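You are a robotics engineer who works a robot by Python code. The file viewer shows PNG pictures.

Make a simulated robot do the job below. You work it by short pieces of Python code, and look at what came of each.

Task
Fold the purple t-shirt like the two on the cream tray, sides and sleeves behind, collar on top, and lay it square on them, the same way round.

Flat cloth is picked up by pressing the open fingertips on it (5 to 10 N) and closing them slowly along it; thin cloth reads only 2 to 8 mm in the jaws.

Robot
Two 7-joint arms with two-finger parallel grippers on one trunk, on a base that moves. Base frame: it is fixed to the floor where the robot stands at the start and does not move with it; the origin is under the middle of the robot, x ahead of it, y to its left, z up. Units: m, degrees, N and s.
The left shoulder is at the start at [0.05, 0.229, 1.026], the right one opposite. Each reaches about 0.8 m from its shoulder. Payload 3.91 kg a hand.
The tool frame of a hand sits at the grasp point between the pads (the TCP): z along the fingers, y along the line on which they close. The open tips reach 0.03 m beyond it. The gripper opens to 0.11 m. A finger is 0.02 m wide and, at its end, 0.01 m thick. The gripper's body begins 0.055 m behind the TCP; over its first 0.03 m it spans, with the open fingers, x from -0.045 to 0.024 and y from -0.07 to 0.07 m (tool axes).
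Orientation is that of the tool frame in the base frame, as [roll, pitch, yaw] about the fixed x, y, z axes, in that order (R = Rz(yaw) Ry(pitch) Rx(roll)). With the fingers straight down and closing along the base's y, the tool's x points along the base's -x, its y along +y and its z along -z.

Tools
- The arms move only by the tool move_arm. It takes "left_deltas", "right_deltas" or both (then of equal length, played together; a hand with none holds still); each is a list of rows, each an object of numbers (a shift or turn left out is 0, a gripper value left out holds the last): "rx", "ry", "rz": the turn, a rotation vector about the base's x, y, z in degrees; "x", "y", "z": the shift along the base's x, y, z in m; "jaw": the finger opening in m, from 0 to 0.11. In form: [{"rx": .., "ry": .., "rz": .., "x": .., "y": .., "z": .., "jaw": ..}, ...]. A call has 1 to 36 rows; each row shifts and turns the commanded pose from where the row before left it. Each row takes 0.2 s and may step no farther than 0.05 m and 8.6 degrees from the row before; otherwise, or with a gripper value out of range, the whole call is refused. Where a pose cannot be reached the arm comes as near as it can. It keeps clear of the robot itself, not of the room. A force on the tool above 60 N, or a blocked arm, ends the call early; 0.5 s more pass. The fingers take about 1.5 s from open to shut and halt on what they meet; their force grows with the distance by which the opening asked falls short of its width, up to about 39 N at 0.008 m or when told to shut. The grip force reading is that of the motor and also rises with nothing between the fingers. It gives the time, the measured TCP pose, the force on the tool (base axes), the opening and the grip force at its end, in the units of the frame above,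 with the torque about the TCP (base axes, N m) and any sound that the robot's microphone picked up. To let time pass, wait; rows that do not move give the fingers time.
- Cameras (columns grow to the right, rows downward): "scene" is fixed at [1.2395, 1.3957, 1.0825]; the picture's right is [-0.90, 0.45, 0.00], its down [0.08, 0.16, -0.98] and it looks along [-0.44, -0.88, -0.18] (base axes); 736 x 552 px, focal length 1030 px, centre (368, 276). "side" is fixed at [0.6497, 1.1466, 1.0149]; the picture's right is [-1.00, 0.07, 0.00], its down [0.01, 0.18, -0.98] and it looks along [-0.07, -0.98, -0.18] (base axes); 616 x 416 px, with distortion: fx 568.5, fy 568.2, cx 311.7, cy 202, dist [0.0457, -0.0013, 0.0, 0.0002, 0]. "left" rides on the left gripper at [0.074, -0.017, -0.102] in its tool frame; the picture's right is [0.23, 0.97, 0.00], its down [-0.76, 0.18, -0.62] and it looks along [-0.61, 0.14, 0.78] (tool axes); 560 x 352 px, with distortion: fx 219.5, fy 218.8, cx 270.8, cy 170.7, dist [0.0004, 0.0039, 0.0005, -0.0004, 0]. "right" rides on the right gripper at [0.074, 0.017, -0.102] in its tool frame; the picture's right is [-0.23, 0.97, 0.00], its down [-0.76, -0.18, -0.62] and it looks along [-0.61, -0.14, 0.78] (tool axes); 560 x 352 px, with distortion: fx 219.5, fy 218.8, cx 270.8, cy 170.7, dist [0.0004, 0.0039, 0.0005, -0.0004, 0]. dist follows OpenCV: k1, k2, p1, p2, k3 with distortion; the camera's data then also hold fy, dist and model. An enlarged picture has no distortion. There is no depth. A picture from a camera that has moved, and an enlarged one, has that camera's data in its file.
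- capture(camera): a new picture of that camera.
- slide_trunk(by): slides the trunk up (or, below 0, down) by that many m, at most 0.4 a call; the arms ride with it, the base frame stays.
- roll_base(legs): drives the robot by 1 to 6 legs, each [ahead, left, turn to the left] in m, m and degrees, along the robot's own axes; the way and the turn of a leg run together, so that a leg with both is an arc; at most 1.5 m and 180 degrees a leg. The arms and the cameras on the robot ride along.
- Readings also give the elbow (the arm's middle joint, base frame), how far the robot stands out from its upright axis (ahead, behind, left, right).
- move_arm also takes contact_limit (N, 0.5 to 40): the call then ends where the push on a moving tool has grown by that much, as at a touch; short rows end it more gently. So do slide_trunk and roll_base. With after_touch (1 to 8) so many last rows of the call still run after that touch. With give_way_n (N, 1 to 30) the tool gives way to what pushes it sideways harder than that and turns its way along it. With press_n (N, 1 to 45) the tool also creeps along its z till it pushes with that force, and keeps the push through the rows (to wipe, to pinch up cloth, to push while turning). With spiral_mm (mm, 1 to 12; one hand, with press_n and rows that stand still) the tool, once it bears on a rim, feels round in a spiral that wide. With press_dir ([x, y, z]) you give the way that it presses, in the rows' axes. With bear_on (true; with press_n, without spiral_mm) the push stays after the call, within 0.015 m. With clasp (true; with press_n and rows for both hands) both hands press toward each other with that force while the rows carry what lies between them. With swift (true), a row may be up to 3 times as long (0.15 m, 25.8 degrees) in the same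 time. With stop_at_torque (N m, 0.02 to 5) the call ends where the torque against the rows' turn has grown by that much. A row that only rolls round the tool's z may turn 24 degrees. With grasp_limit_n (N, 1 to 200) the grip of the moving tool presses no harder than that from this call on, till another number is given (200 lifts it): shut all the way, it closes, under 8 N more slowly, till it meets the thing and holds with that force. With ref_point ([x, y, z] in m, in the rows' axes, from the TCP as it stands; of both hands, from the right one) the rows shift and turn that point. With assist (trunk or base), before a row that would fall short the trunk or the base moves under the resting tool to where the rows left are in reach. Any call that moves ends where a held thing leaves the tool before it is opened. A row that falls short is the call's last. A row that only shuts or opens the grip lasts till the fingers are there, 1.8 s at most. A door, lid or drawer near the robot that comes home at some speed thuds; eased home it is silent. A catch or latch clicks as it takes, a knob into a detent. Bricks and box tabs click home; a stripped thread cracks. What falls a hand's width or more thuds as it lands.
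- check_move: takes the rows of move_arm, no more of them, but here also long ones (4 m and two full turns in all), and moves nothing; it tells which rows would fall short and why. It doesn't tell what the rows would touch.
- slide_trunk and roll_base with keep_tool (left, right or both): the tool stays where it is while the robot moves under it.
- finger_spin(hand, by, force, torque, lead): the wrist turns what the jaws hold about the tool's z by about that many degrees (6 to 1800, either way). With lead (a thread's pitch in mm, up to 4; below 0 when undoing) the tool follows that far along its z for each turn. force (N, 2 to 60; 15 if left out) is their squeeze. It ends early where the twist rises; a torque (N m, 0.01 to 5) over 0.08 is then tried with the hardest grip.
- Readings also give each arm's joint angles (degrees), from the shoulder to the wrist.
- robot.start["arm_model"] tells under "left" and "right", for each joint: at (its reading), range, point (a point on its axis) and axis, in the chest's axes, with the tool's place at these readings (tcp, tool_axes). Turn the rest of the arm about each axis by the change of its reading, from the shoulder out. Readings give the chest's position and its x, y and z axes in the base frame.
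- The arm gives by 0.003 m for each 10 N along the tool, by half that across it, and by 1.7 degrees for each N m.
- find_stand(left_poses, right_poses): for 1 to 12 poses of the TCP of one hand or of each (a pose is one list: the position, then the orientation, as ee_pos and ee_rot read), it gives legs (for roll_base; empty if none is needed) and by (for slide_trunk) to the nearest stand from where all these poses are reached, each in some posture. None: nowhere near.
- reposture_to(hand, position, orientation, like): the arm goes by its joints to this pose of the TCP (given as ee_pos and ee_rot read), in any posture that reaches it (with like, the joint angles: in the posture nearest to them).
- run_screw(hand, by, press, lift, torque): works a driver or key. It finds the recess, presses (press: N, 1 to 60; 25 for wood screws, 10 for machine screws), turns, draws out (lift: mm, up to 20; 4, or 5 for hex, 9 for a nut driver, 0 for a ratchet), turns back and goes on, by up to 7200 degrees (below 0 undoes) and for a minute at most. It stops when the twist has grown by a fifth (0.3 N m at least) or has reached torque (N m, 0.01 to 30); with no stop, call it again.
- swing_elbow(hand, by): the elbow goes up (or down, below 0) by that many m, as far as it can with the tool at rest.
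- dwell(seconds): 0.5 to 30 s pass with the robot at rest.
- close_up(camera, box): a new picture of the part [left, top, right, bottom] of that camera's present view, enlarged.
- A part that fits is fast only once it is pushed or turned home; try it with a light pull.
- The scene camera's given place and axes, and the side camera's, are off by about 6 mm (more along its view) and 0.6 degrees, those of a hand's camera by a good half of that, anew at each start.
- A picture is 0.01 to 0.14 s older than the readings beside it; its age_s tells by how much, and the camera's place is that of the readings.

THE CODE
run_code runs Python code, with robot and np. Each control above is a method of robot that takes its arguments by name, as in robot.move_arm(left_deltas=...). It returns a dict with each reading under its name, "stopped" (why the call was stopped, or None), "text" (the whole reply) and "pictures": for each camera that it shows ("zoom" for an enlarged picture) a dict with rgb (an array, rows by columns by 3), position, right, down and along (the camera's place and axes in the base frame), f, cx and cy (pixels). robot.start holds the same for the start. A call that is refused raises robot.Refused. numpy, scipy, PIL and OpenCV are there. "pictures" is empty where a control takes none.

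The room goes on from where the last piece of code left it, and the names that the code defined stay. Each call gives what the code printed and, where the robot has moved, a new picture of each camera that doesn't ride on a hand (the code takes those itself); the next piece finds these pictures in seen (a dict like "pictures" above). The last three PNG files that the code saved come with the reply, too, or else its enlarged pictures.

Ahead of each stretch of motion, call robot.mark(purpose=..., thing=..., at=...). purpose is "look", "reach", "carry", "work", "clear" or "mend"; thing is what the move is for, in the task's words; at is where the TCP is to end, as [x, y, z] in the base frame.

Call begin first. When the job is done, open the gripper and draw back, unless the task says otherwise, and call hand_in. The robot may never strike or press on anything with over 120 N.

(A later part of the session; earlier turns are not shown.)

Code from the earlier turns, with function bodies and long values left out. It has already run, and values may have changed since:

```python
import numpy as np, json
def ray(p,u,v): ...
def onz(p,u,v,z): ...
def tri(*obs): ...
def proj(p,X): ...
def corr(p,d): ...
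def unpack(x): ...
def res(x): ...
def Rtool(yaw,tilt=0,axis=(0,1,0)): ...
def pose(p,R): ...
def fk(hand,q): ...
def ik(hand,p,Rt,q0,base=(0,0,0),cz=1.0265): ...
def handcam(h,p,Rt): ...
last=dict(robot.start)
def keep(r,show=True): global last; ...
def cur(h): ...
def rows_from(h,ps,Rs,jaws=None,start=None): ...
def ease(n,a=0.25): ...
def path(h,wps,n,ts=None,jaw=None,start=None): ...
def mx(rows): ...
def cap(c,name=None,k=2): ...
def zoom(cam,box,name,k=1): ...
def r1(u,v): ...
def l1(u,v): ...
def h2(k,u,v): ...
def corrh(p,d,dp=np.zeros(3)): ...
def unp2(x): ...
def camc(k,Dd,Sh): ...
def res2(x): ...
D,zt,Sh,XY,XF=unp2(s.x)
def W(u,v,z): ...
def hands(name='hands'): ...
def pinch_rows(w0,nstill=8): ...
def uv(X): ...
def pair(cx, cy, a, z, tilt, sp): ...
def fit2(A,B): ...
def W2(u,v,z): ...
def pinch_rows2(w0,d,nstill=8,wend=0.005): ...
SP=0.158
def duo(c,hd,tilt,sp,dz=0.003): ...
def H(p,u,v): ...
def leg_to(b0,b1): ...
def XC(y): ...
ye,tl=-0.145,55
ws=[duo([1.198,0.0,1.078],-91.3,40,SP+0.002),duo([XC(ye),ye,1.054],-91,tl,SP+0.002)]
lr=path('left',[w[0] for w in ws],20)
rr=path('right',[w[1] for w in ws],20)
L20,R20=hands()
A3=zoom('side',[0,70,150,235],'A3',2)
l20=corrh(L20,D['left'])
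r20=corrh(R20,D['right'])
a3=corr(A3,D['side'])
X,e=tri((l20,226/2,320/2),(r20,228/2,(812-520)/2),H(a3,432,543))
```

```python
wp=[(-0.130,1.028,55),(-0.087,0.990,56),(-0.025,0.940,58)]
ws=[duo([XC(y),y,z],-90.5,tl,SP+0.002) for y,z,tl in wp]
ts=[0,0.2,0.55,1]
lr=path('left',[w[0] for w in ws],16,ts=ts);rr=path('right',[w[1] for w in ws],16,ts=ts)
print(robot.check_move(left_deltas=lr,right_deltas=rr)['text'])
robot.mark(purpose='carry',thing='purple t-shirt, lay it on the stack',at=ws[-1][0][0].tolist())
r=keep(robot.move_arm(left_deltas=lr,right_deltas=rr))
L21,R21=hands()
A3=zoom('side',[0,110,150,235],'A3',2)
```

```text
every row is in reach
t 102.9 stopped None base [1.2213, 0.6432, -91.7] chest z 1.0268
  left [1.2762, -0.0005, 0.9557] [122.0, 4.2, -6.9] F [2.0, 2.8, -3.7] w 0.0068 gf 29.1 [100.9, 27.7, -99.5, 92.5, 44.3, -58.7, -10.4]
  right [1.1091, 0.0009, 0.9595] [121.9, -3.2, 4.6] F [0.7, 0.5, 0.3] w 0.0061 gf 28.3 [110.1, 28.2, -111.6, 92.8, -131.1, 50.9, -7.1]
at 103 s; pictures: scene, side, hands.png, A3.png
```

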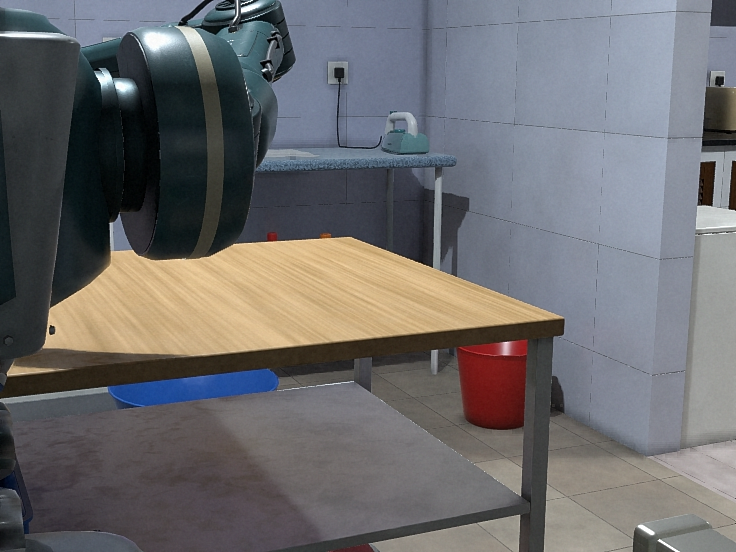

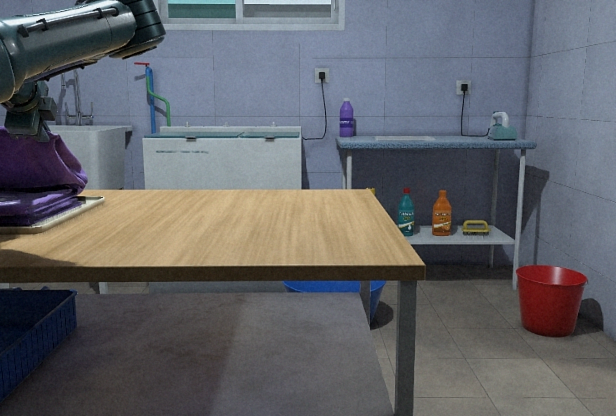

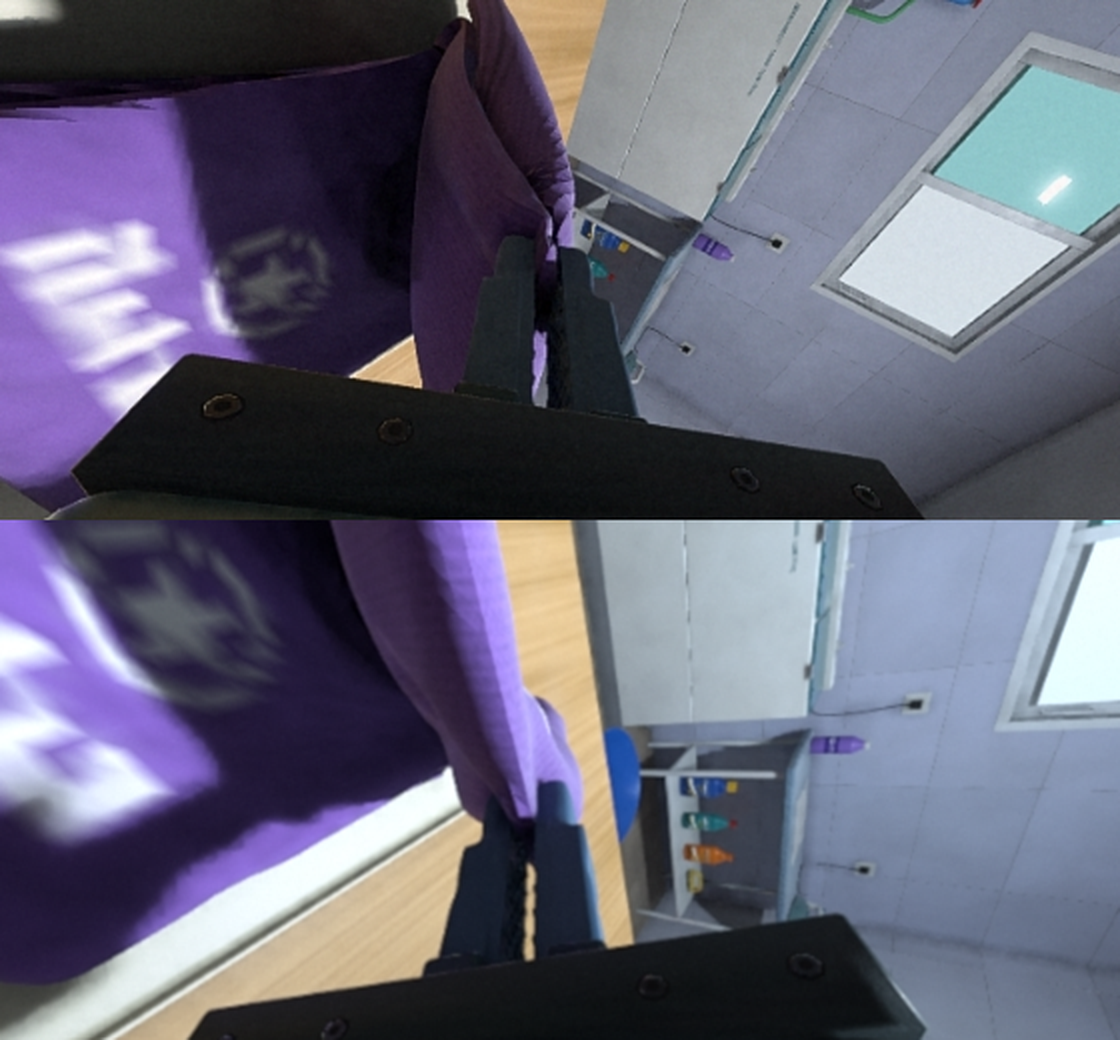

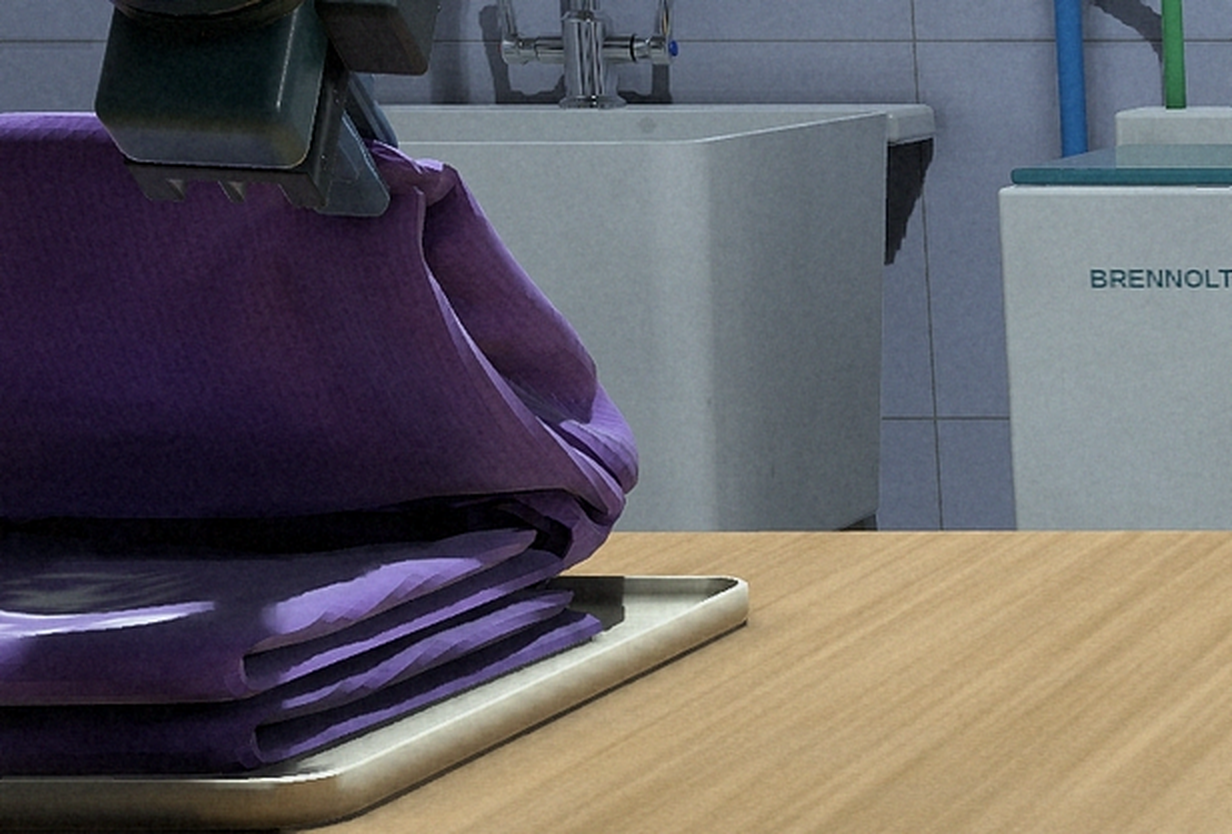

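```python
B1_=zoom('side',[35,160,110,215],'B1',2);B2_=zoom('left',[150,0,300,95],'B2',2);B3_=zoom('right',[150,40,310,170],'B3',2)
```

```text
at 103 s; pictures: B1.png, B2.png, B3.png
```

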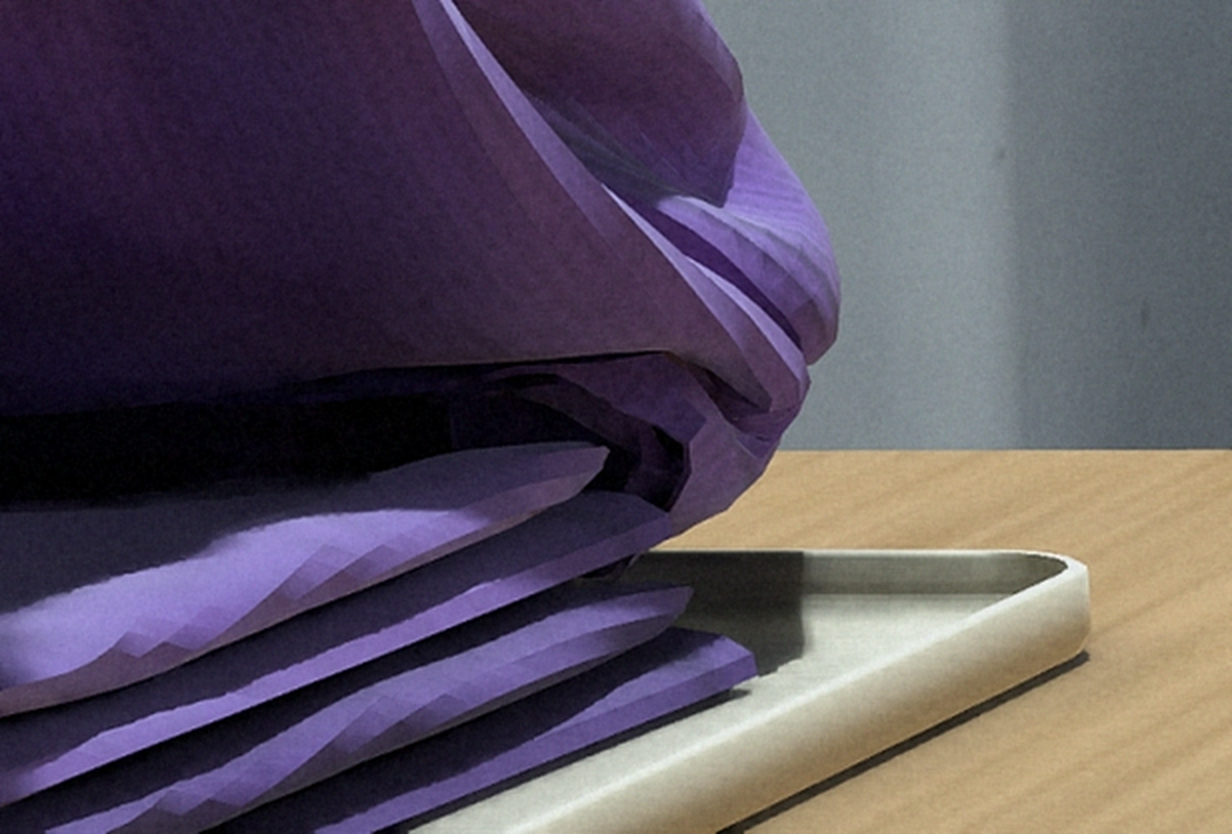

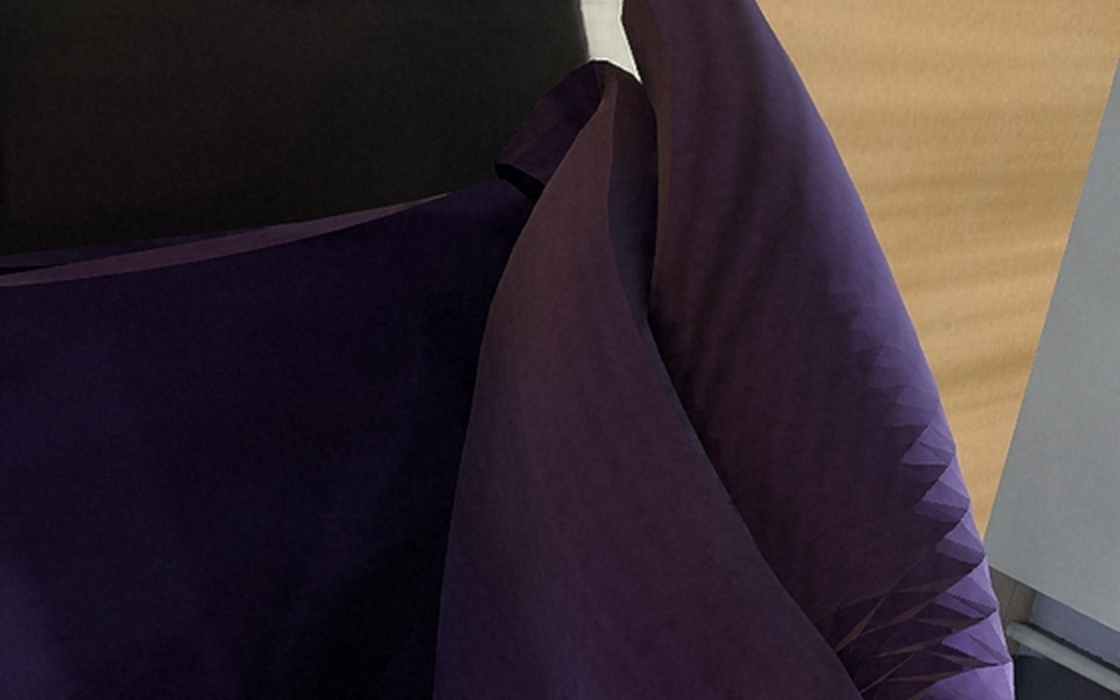

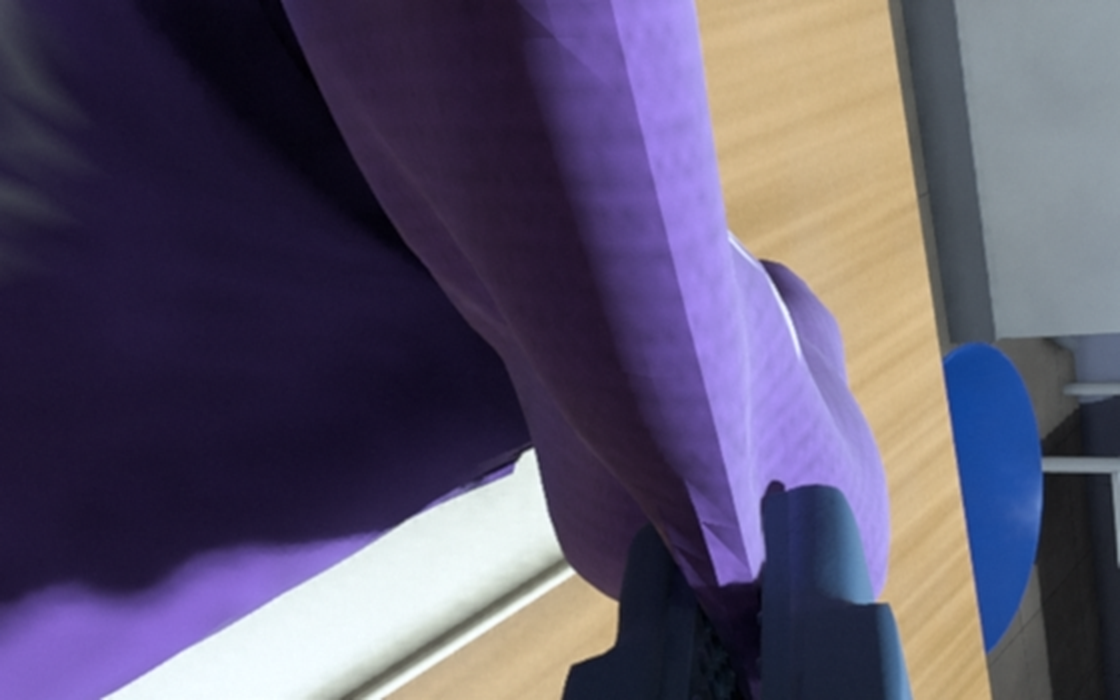

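```python
wp=[(0.030,0.912,60),(0.068,0.876,63),(0.090,0.852,65)]
ws=[duo([XC(y),y,z],-90.5,tl,SP+0.002) for y,z,tl in wp]
ts=[0,0.42,0.78,1]
lr=path('left',[w[0] for w in ws],16,ts=ts);rr=path('right',[w[1] for w in ws],16,ts=ts)
c=robot.check_move(left_deltas=lr,right_deltas=rr)['text'];print(c)
if c.startswith('every'):
    robot.mark(purpose='carry',thing='purple t-shirt, lay it on the stack',at=ws[-1][0][0].tolist())
    r=keep(robot.move_arm(left_deltas=lr,right_deltas=rr))
    L22,R22=hands()
    A3=zoom('side',[0,145,120,235],'A3',2)
```

```text
every row is in reach
t 106.6 stopped None base [1.2213, 0.6432, -91.7] chest z 1.0264
  left [1.2789, 0.1155, 0.8651] [114.8, 3.7, -7.8] F [2.7, 3.1, -3.5] w 0.0065 gf 29.3 [89.9, 34.0, -106.2, 120.0, 13.9, -74.5, 12.6]
  right [1.1122, 0.1174, 0.8669] [114.9, -2.6, 5.0] F [0.4, 0.1, 0.3] w 0.0061 gf 28.2 [103.8, 32.8, -121.4, 121.0, -163.8, 68.8, 22.9]
at 107 s; pictures: scene, side, hands.png, A3.png
```

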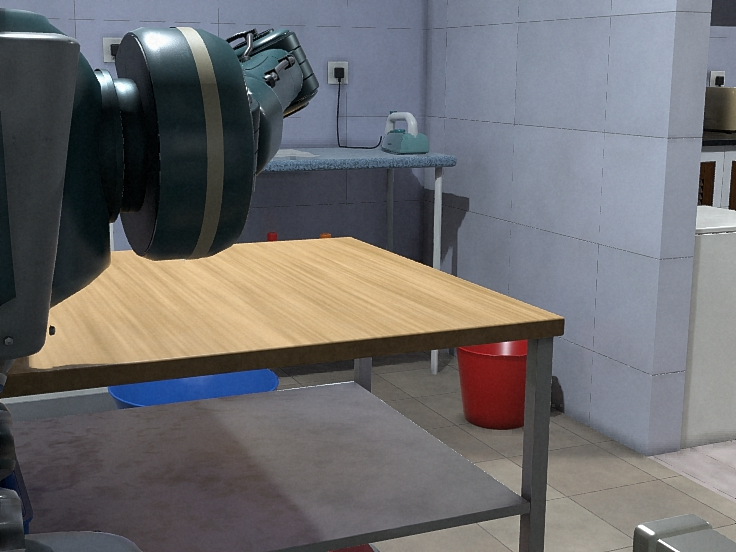

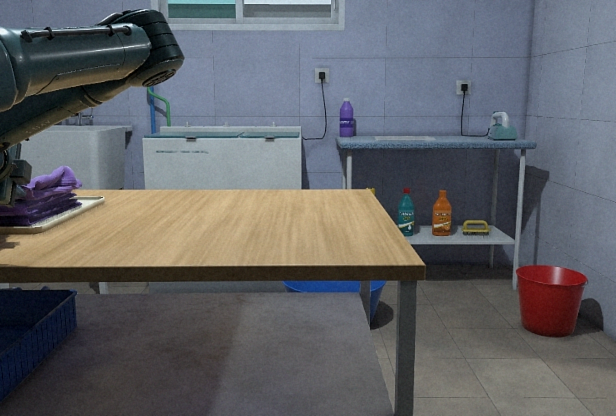

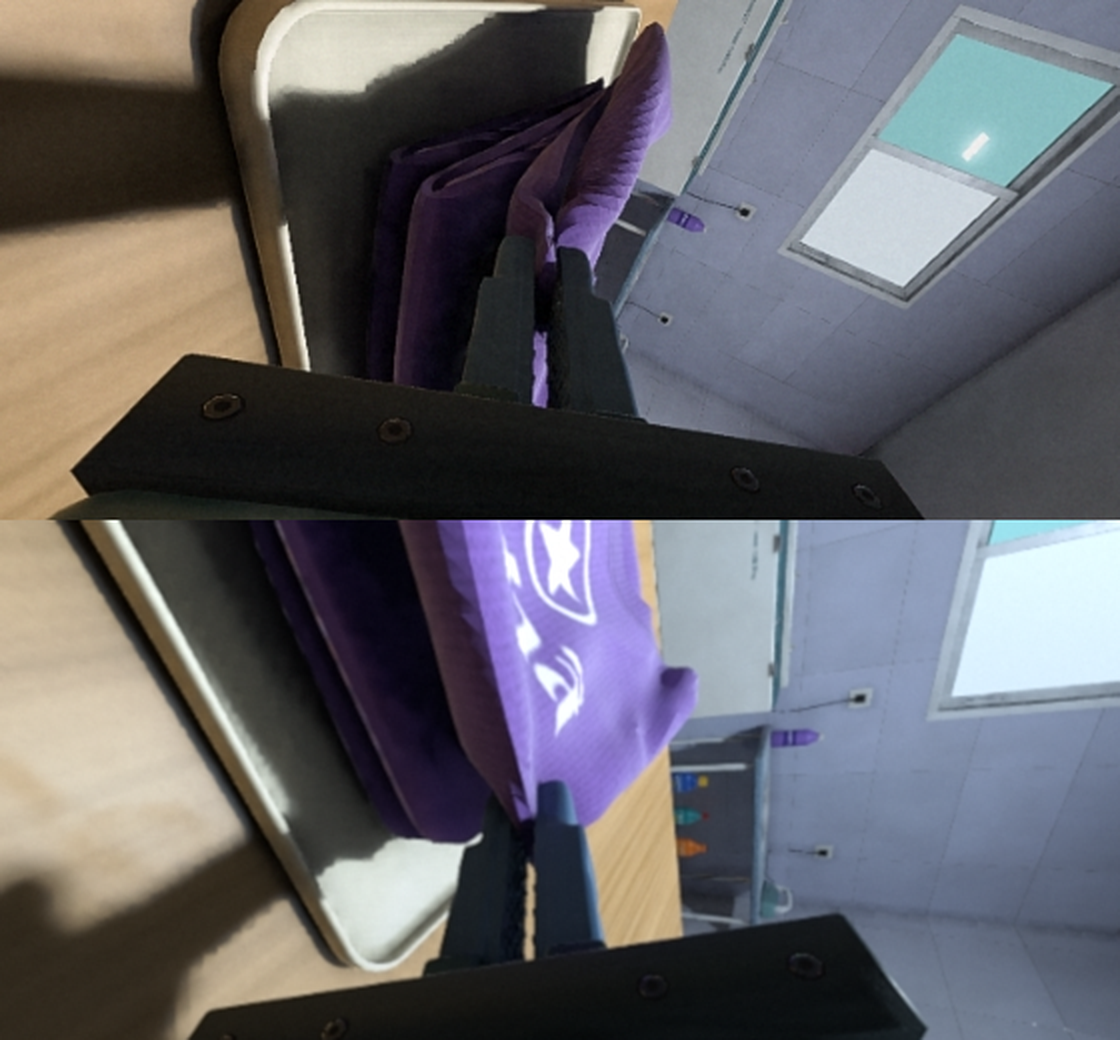

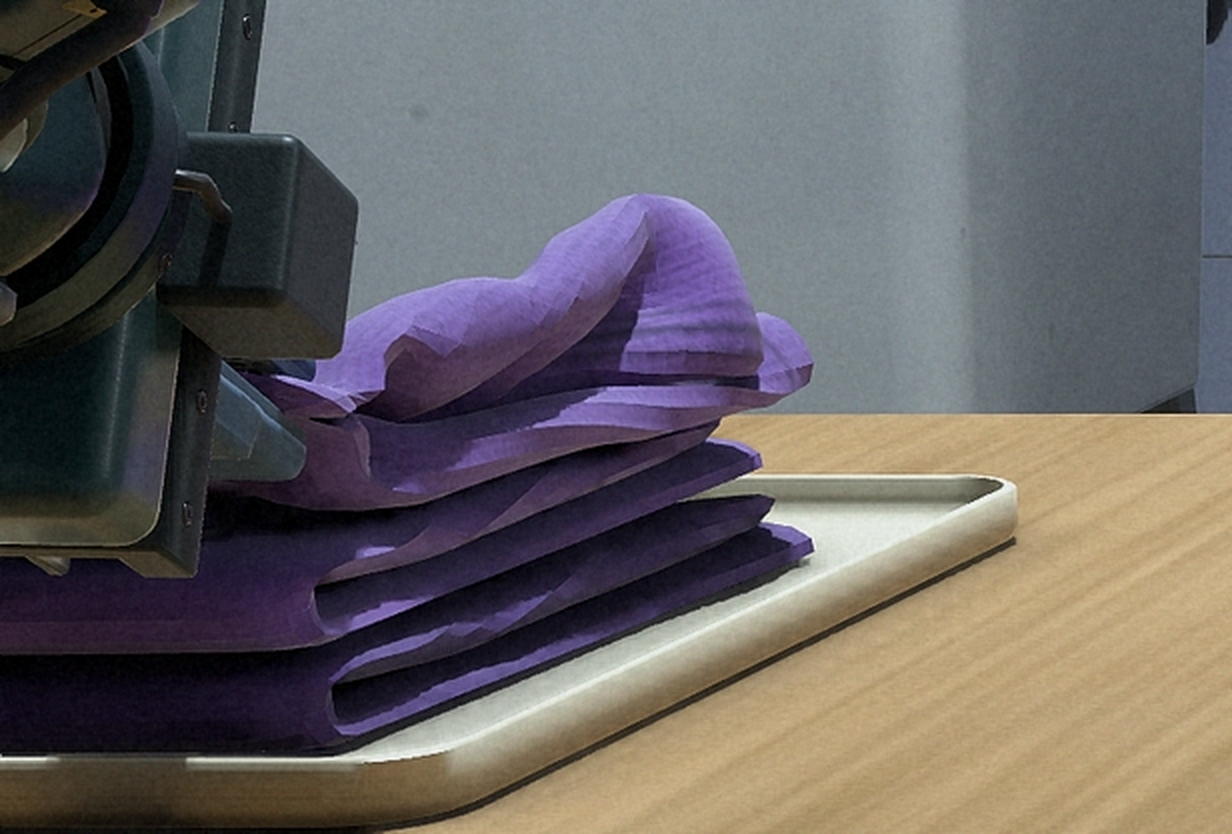

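```python
a3=corr(A3,D['side']);l22=corrh(L22,D['left']);r22=corrh(R22,D['right'])
print('puff -x',tri(H(a3,640,195),(r22,697/2,(675-520)/2)))
B2_=zoom('left',[180,0,380,150],'B2',2);B3_=zoom('right',[190,0,390,170],'B3',2);B1_=zoom('side',[15,160,95,215],'B1',2)
```

```text
puff -x (array([ 1.108 , -0.1032,  0.872 ]), [0.0024, 0.0024])
at 107 s; pictures: B2.png, B3.png, B1.png
```

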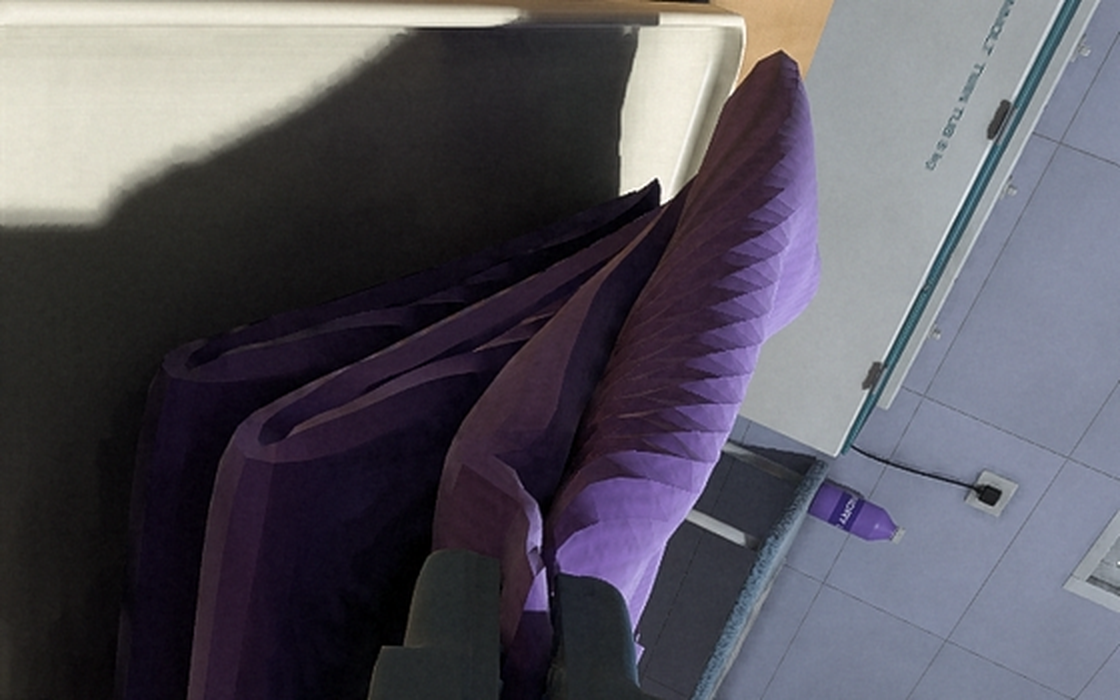

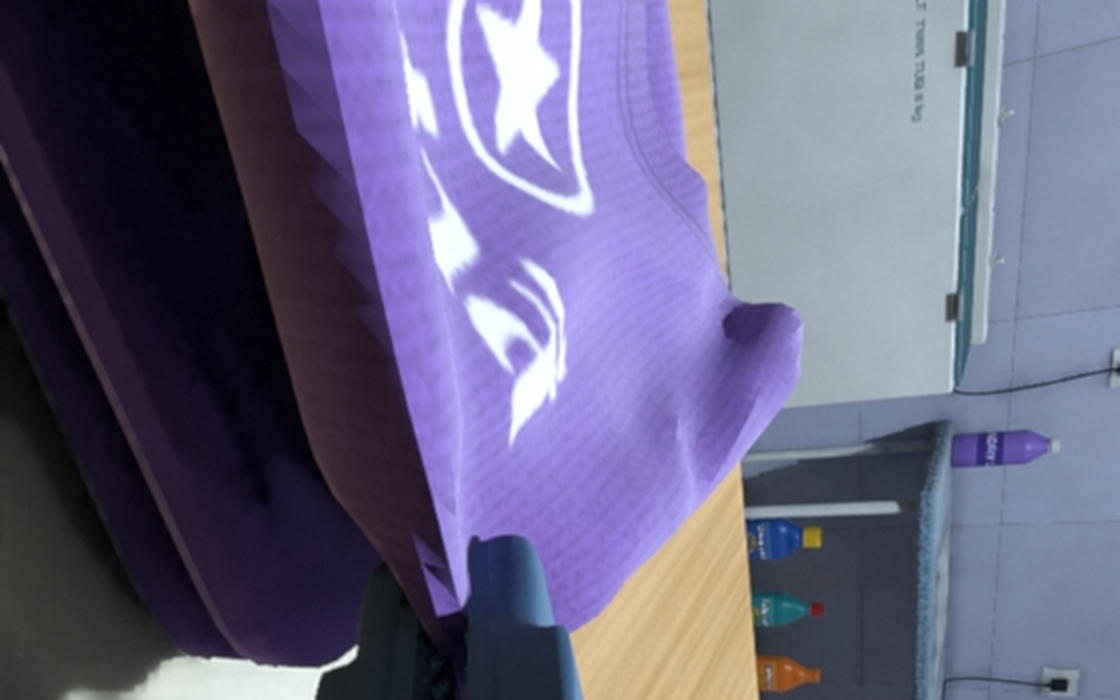

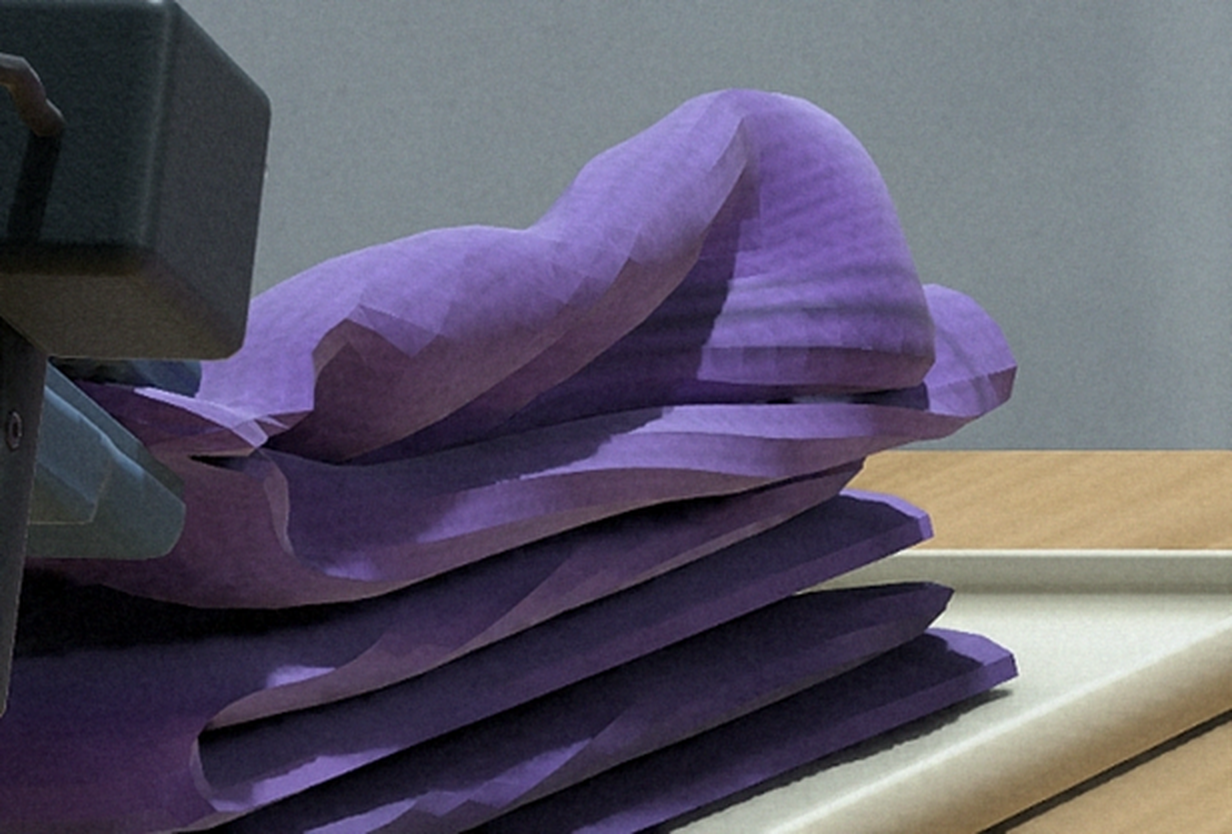

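```python
wp=[(0.090,0.850,64,0.016),(0.092,0.849,63,0.027),(0.098,0.849,62,0.030),(0.110,0.849,60,0.030),(0.125,0.850,58,0.030),(0.140,0.855,55,0.030),(0.150,0.868,51,0.030),(0.152,0.890,47,0.030)]
ws=[duo([XC(y),y,z],-90.5,tl,SP+0.002) for y,z,tl,j in wp];js=[w[3] for w in wp]
lr=rows_from('left',[w[0][0] for w in ws],[w[0][1] for w in ws],js);rr=rows_from('right',[w[1][0] for w in ws],[w[1][1] for w in ws],js)
w1=duo([1.195,0.12,0.95],-90.5,36,0.17);w2=duo([1.195,0.0,1.01],-90.5,18,0.19)
lr+=path('left',[w1[0],w2[0]],12,ts=[0,0.4,1],start=ws[-1][0]);rr+=path('right',[w1[1],w2[1]],12,ts=[0,0.4,1],start=ws[-1][1])
c=robot.check_move(left_deltas=lr,right_deltas=rr)['text'];print(c,mx(lr))
PK=np.array([[1.08,-0.14,.85],[1.08,0.12,.85],[1.32,0.12,.85],[1.32,-0.14,.85]])
print(np.round(proj(handcam('left',*w2[0]),PK)[0]),np.round(proj(handcam('right',*w2[1]),PK)[0]))
```

```text
every row is in reach (np.float64(0.0264), np.float64(4.0))
[[291. 166.]
 [146. 175.]
 [ 92. -12.]
 [346.  35.]] [[ 334.   81.]
 [ 153.  140.]
 [ -36. -177.]
 [ 312. -219.]]
at 107 s; pictures: scene, side
```

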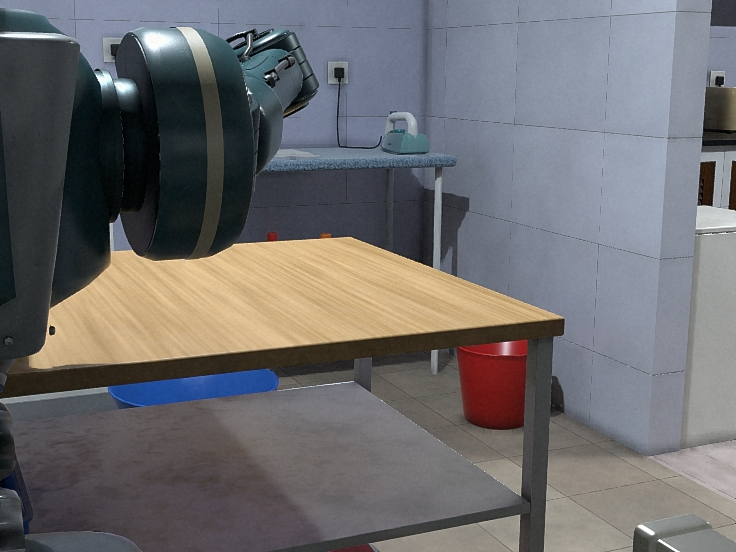

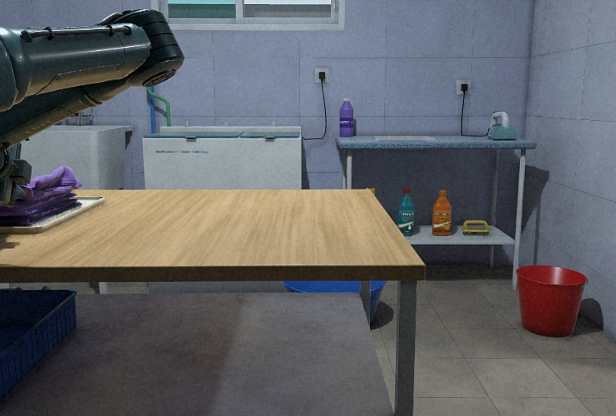

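```python
robot.mark(purpose='clear',thing='purple t-shirt, on the stack',at=ws[-1][0][0].tolist())
r=keep(robot.move_arm(left_deltas=lr[:8],right_deltas=rr[:8]))
L23,R23=hands()
A3=zoom('side',[0,145,120,235],'A3',2)
```

```text
t 109.0 stopped None base [1.2213, 0.6432, -91.7] chest z 1.0264
  left [1.2807, 0.1736, 0.9106] [132.8, 5.4, -6.5] F [1.7, 2.3, -2.7] w 0.0296 gf 0.1 [98.8, 36.4, -96.3, 127.2, 47.4, -79.4, 4.6]
  right [1.1124, 0.1745, 0.9141] [132.8, -4.1, 4.0] F [0.2, 0.4, 0.4] w 0.03 gf 0.2 [117.0, 36.5, -114.8, 128.0, -128.2, 66.4, 10.4]
at 109 s; pictures: scene, side, hands.png, A3.png
```

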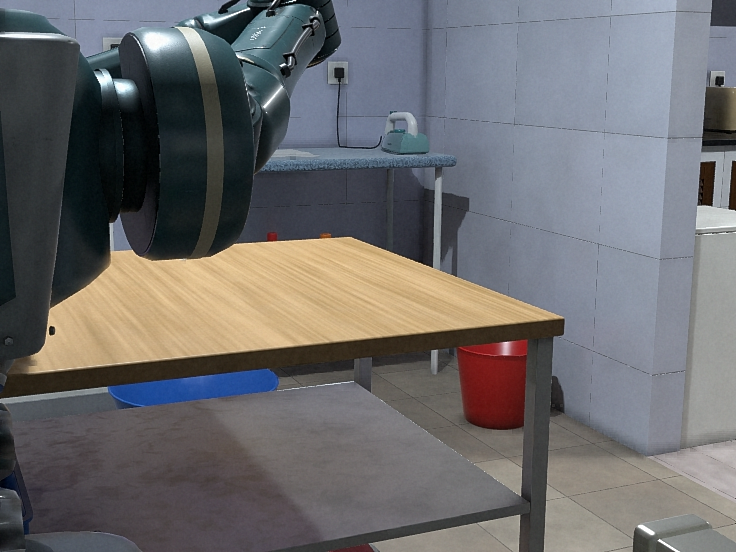

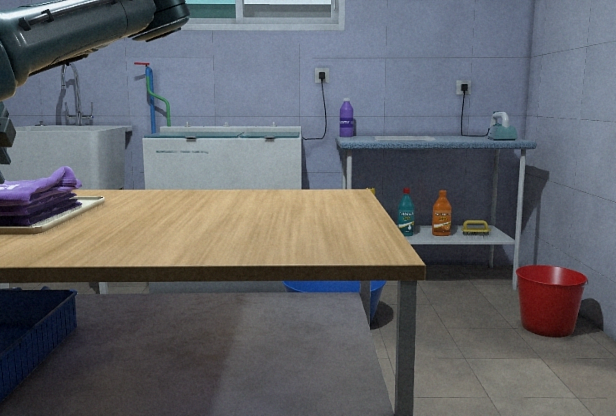

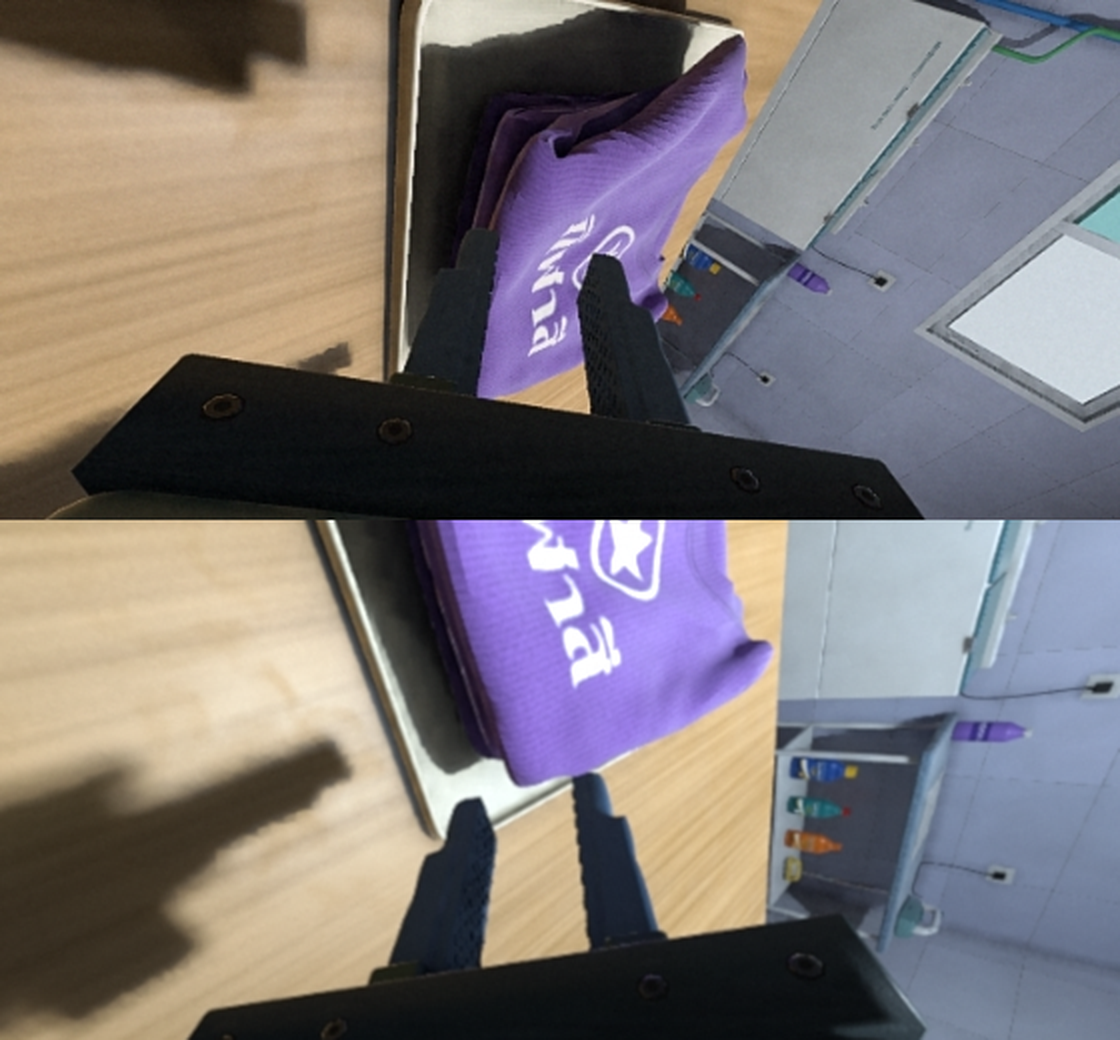

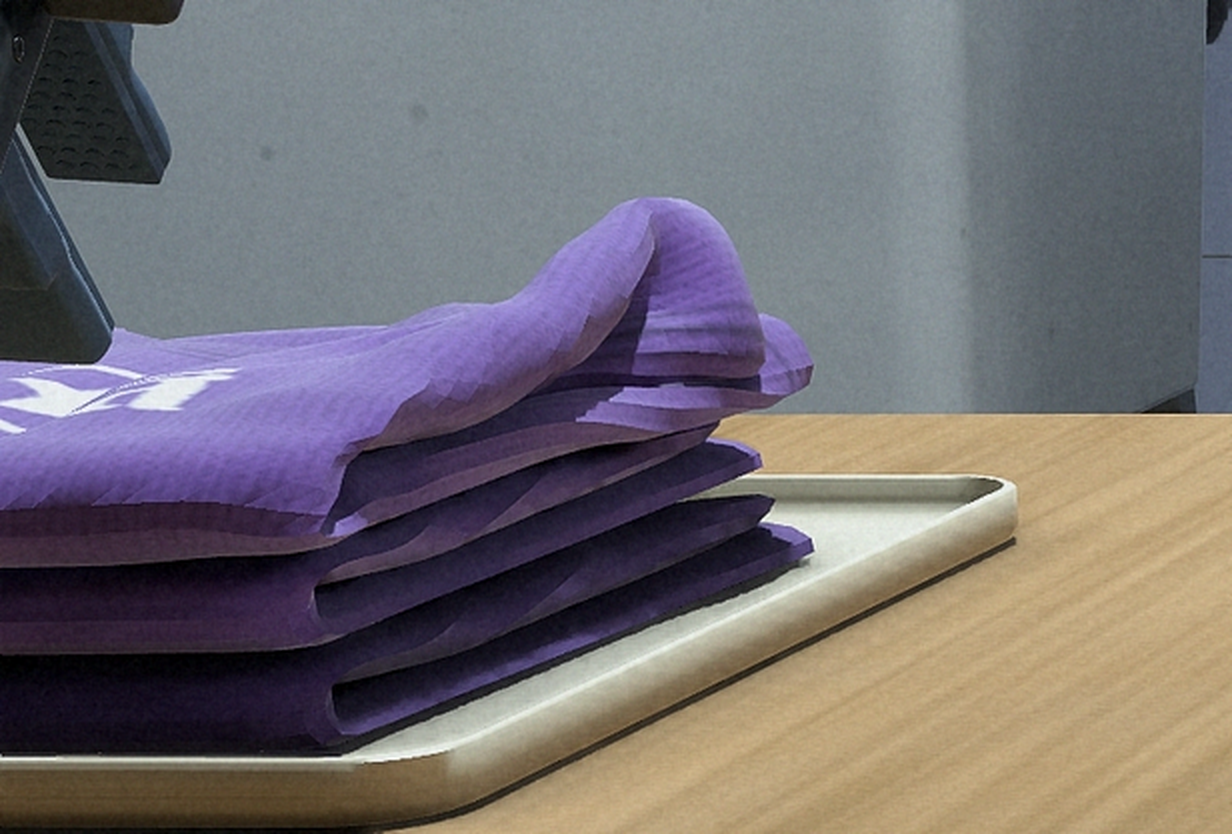

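```python
w1=duo([1.195,0.11,0.97],-90.5,36,0.17);w2=duo([1.195,0.0,1.03],-90.5,20,0.19)
lr=path('left',[w1[0],w2[0]],12,ts=[0,0.42,1],jaw=0.10);rr=path('right',[w1[1],w2[1]],12,ts=[0,0.42,1])
c=robot.check_move(left_deltas=lr,right_deltas=rr)['text'];print(c,mx(lr))
robot.mark(purpose='reach',thing='purple t-shirt, puffed shoulders',at=w2[0][0].tolist())
r=keep(robot.move_arm(left_deltas=lr,right_deltas=rr))
L24,R24=hands()
C1=zoom('left',[90,0,380,190],'C1',2);C2=zoom('right',[150,0,390,150],'C2',2)
```

```text
every row is in reach (np.float64(0.0243), np.float64(2.81))
t 112.0 stopped None base [1.2213, 0.6432, -91.7] chest z 1.0254
  left [1.2943, 0.0097, 1.0573] [159.8, 7.5, -3.4] F [0.7, 0.9, -1.3] w 0.1011 gf 0.1 [108.9, 14.0, -82.8, 52.0, 90.8, -90.0, -51.1]
  right [1.0977, 0.011, 1.0606] [159.8, -5.5, 1.5] F [0.2, 0.4, 0.3] w 0.03 gf 0.1 [116.9, 13.5, -101.1, 49.7, -73.5, 83.6, -56.2]
at 112 s; pictures: scene, side, hands.png, C1.png, C2.png
```

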